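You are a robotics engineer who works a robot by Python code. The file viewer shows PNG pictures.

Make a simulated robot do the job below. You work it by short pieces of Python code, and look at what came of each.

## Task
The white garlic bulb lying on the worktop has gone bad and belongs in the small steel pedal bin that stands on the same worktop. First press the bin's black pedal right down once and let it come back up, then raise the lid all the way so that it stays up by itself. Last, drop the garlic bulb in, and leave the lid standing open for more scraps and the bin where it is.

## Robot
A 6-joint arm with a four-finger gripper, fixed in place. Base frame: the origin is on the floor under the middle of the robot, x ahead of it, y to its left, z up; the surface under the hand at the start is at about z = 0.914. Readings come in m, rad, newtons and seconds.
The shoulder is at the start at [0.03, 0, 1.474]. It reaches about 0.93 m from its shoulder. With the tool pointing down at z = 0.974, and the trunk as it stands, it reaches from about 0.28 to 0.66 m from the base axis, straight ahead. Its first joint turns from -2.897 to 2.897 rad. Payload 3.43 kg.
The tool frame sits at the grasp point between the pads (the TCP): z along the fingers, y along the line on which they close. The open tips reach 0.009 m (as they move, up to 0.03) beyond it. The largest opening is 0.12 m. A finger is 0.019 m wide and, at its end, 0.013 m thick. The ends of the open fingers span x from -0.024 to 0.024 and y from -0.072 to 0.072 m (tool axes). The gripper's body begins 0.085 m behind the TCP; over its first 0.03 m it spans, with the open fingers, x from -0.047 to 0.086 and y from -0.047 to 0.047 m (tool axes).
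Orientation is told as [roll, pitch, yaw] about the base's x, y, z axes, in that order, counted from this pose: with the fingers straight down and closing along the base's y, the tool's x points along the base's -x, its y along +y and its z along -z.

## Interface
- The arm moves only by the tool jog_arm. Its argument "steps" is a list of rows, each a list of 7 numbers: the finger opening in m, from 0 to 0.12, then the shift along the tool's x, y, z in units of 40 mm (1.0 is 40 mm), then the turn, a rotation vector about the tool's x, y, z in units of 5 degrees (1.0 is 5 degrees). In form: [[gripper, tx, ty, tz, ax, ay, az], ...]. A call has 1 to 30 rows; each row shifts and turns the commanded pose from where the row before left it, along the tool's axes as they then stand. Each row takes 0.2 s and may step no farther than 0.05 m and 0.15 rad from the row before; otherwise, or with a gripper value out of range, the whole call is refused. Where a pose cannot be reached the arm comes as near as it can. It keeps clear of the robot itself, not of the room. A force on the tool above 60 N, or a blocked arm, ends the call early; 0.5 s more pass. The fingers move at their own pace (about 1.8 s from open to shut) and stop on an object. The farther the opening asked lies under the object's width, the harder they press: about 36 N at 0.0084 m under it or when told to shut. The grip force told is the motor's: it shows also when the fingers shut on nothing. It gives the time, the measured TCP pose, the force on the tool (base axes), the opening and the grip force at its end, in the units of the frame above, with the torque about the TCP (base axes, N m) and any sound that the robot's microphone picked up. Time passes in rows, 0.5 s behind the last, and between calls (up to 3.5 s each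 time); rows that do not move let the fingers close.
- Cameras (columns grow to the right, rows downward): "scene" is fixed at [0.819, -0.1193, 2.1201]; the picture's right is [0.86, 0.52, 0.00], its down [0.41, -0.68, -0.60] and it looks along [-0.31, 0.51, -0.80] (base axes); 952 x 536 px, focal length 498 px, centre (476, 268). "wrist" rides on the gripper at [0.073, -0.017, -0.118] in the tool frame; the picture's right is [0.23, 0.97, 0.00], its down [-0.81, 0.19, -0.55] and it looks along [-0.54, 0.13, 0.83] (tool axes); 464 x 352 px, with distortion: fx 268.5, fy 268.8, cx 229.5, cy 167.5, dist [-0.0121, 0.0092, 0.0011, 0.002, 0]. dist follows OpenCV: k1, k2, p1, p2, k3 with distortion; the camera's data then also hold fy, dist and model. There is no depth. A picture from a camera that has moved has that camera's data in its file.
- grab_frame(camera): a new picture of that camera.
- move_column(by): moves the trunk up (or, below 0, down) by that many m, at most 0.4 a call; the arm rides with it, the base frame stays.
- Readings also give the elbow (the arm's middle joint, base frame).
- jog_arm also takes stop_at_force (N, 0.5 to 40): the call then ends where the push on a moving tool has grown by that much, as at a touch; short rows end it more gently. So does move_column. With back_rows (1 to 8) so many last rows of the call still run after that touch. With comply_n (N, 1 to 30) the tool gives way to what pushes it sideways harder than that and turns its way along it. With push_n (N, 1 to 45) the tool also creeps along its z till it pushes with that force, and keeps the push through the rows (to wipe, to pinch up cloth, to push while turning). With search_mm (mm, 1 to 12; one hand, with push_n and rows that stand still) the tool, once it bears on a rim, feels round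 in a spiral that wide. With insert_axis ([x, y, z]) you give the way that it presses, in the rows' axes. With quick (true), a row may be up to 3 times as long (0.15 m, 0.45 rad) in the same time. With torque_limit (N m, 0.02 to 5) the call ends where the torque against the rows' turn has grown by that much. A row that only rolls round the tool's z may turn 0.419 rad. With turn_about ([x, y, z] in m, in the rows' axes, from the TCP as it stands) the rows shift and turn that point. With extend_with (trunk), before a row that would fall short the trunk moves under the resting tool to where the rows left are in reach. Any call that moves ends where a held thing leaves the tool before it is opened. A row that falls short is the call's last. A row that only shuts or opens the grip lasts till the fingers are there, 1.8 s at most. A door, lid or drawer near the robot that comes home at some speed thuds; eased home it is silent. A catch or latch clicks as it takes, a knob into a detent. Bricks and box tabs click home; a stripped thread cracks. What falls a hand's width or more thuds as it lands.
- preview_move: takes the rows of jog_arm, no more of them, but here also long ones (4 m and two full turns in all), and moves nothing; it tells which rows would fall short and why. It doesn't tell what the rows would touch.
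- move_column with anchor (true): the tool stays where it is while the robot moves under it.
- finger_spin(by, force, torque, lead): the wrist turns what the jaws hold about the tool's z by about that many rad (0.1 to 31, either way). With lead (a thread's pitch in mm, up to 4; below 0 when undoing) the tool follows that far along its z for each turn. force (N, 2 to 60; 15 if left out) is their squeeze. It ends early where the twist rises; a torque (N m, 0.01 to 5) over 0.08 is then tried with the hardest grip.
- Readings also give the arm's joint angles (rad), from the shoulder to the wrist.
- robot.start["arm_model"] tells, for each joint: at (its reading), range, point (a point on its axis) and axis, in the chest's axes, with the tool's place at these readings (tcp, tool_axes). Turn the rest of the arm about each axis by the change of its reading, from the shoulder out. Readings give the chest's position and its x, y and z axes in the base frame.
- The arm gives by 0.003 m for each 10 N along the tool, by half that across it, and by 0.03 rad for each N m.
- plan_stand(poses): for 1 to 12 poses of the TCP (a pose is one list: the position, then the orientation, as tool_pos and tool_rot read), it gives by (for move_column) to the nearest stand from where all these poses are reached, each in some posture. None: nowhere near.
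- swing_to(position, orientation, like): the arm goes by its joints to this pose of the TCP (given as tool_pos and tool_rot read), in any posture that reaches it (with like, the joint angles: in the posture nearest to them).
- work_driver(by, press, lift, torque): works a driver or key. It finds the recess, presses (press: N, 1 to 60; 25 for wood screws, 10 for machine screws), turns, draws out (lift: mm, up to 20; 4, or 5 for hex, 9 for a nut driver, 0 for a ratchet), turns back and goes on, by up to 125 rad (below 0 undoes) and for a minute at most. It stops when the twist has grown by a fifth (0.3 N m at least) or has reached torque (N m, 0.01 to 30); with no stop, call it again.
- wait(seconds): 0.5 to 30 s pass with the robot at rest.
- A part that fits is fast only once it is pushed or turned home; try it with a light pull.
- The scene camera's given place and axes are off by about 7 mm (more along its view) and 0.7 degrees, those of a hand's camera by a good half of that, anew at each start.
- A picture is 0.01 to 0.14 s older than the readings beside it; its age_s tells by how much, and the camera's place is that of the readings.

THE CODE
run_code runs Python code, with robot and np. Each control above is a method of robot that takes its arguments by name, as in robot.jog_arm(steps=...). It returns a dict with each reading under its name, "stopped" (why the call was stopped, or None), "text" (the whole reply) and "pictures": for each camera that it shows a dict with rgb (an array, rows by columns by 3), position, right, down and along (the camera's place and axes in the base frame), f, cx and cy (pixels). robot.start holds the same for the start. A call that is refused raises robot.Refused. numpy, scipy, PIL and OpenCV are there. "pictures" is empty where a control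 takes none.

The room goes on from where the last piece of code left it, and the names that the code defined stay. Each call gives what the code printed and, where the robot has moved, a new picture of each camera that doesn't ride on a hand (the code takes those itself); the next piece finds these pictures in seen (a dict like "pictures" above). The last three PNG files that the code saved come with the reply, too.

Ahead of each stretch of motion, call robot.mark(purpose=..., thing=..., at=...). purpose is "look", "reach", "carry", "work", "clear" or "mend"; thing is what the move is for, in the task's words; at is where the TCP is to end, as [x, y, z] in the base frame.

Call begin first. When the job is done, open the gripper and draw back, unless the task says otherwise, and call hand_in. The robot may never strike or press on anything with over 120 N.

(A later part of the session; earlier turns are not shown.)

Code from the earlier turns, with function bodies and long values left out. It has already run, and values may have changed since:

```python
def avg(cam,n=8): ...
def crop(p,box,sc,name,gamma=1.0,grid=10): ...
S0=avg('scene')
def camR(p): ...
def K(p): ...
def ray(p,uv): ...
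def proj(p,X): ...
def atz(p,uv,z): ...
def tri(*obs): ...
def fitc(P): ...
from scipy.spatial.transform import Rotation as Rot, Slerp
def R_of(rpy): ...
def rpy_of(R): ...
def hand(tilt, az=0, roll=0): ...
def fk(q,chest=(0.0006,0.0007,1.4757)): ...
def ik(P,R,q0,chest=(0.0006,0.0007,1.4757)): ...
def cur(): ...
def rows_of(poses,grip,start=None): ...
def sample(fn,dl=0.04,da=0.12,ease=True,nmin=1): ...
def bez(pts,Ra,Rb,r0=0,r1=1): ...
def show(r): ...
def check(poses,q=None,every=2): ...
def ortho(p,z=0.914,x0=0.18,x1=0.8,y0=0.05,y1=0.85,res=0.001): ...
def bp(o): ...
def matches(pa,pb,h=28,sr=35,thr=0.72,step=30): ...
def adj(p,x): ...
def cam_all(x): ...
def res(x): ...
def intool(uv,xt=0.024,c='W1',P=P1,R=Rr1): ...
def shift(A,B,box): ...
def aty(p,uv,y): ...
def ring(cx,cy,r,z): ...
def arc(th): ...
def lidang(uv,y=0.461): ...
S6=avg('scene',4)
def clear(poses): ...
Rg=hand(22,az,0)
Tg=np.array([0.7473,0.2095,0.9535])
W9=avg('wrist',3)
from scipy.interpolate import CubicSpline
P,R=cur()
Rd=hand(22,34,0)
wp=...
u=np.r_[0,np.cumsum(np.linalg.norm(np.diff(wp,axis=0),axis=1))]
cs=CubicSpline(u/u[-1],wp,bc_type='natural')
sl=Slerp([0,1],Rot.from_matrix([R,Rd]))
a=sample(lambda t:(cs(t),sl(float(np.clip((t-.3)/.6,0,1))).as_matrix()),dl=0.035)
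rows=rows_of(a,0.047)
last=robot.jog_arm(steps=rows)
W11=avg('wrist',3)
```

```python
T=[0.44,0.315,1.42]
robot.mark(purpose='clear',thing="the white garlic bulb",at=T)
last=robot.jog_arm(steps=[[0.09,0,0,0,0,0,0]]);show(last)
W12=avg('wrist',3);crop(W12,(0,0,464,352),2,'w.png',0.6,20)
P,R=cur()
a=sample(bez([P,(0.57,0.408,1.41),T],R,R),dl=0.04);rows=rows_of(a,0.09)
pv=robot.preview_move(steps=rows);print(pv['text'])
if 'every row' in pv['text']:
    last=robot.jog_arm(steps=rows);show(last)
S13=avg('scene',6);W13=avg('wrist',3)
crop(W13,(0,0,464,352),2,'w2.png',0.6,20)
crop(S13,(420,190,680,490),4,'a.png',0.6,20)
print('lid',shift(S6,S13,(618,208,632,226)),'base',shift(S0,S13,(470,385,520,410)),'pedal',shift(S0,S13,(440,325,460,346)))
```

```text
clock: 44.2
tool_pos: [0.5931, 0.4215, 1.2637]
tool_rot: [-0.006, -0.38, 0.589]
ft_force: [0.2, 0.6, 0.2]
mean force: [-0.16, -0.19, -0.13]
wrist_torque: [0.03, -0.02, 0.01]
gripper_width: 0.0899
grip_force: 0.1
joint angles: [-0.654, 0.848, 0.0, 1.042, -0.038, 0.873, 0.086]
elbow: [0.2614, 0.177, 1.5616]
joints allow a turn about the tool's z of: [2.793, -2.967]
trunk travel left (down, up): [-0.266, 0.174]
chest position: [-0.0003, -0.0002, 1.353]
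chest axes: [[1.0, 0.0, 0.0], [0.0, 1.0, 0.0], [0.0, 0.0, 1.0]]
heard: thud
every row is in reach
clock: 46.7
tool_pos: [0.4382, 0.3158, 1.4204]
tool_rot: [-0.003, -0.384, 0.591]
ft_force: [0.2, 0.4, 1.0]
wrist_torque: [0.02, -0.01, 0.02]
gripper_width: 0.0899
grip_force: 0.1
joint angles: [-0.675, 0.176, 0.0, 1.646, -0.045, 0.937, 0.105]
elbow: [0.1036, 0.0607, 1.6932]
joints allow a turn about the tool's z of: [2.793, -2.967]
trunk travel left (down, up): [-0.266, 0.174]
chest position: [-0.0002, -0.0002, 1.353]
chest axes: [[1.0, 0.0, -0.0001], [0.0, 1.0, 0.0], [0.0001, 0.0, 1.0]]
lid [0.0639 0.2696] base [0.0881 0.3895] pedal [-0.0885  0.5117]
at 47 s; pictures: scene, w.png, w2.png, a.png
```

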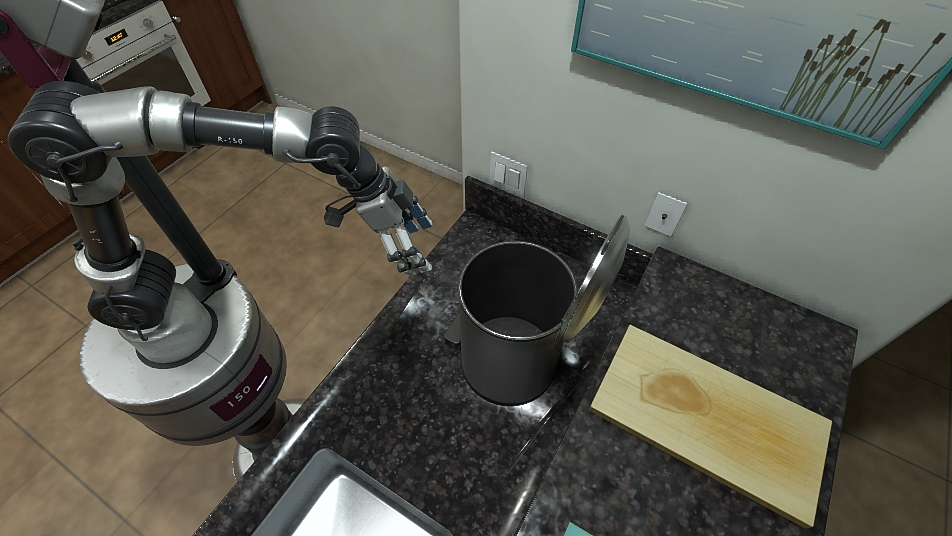

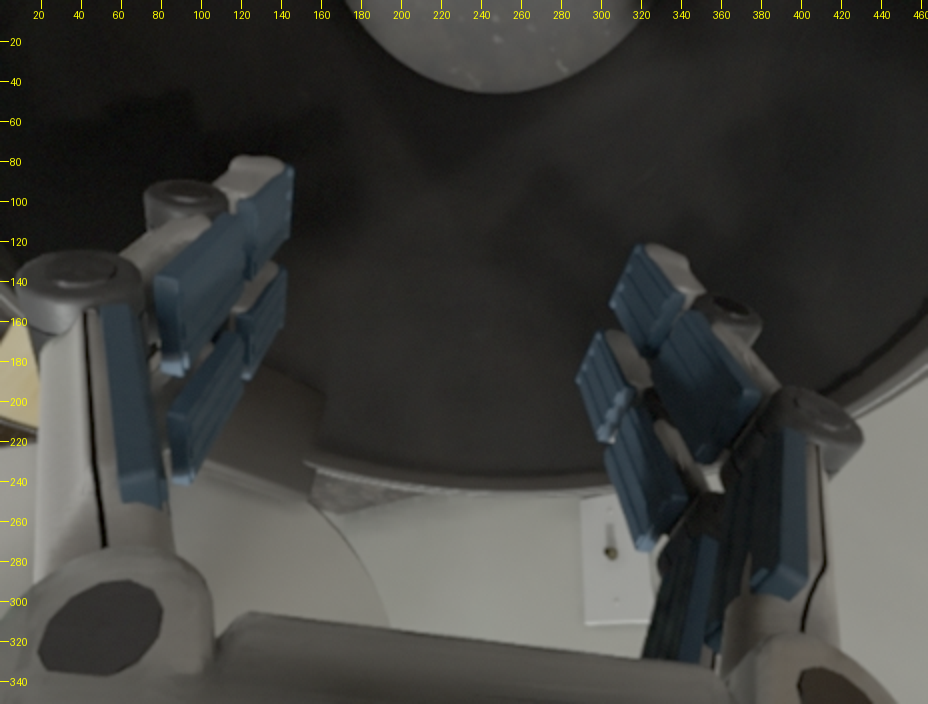

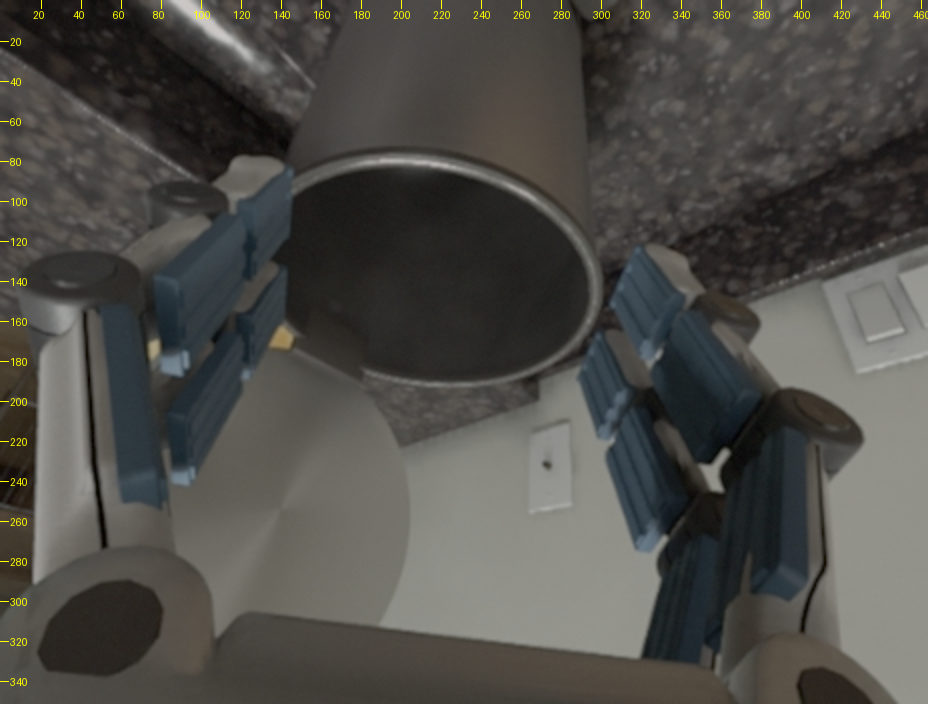

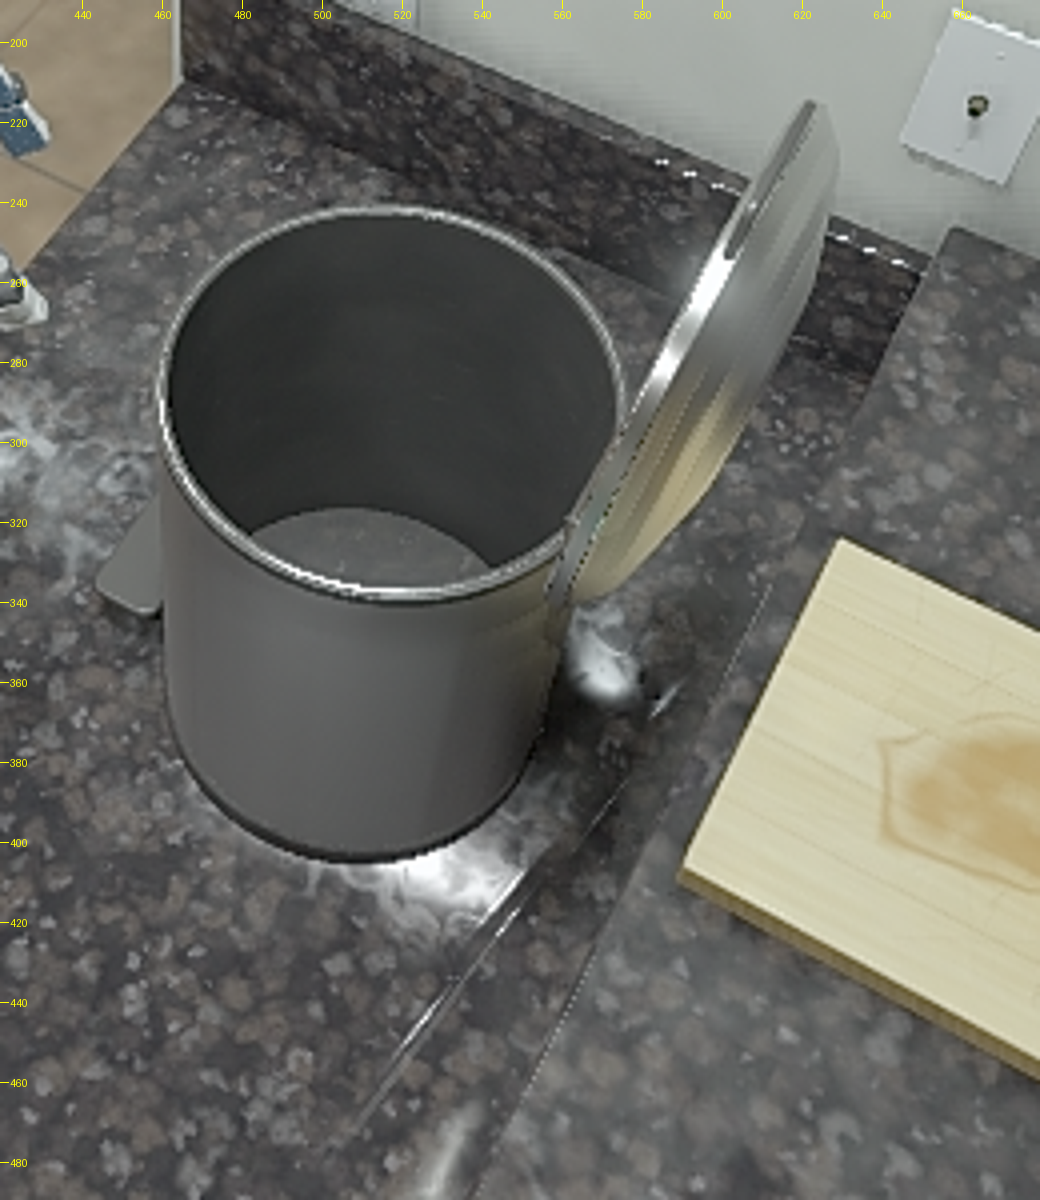

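Request:
hand_in()

```text
Handed in.
```

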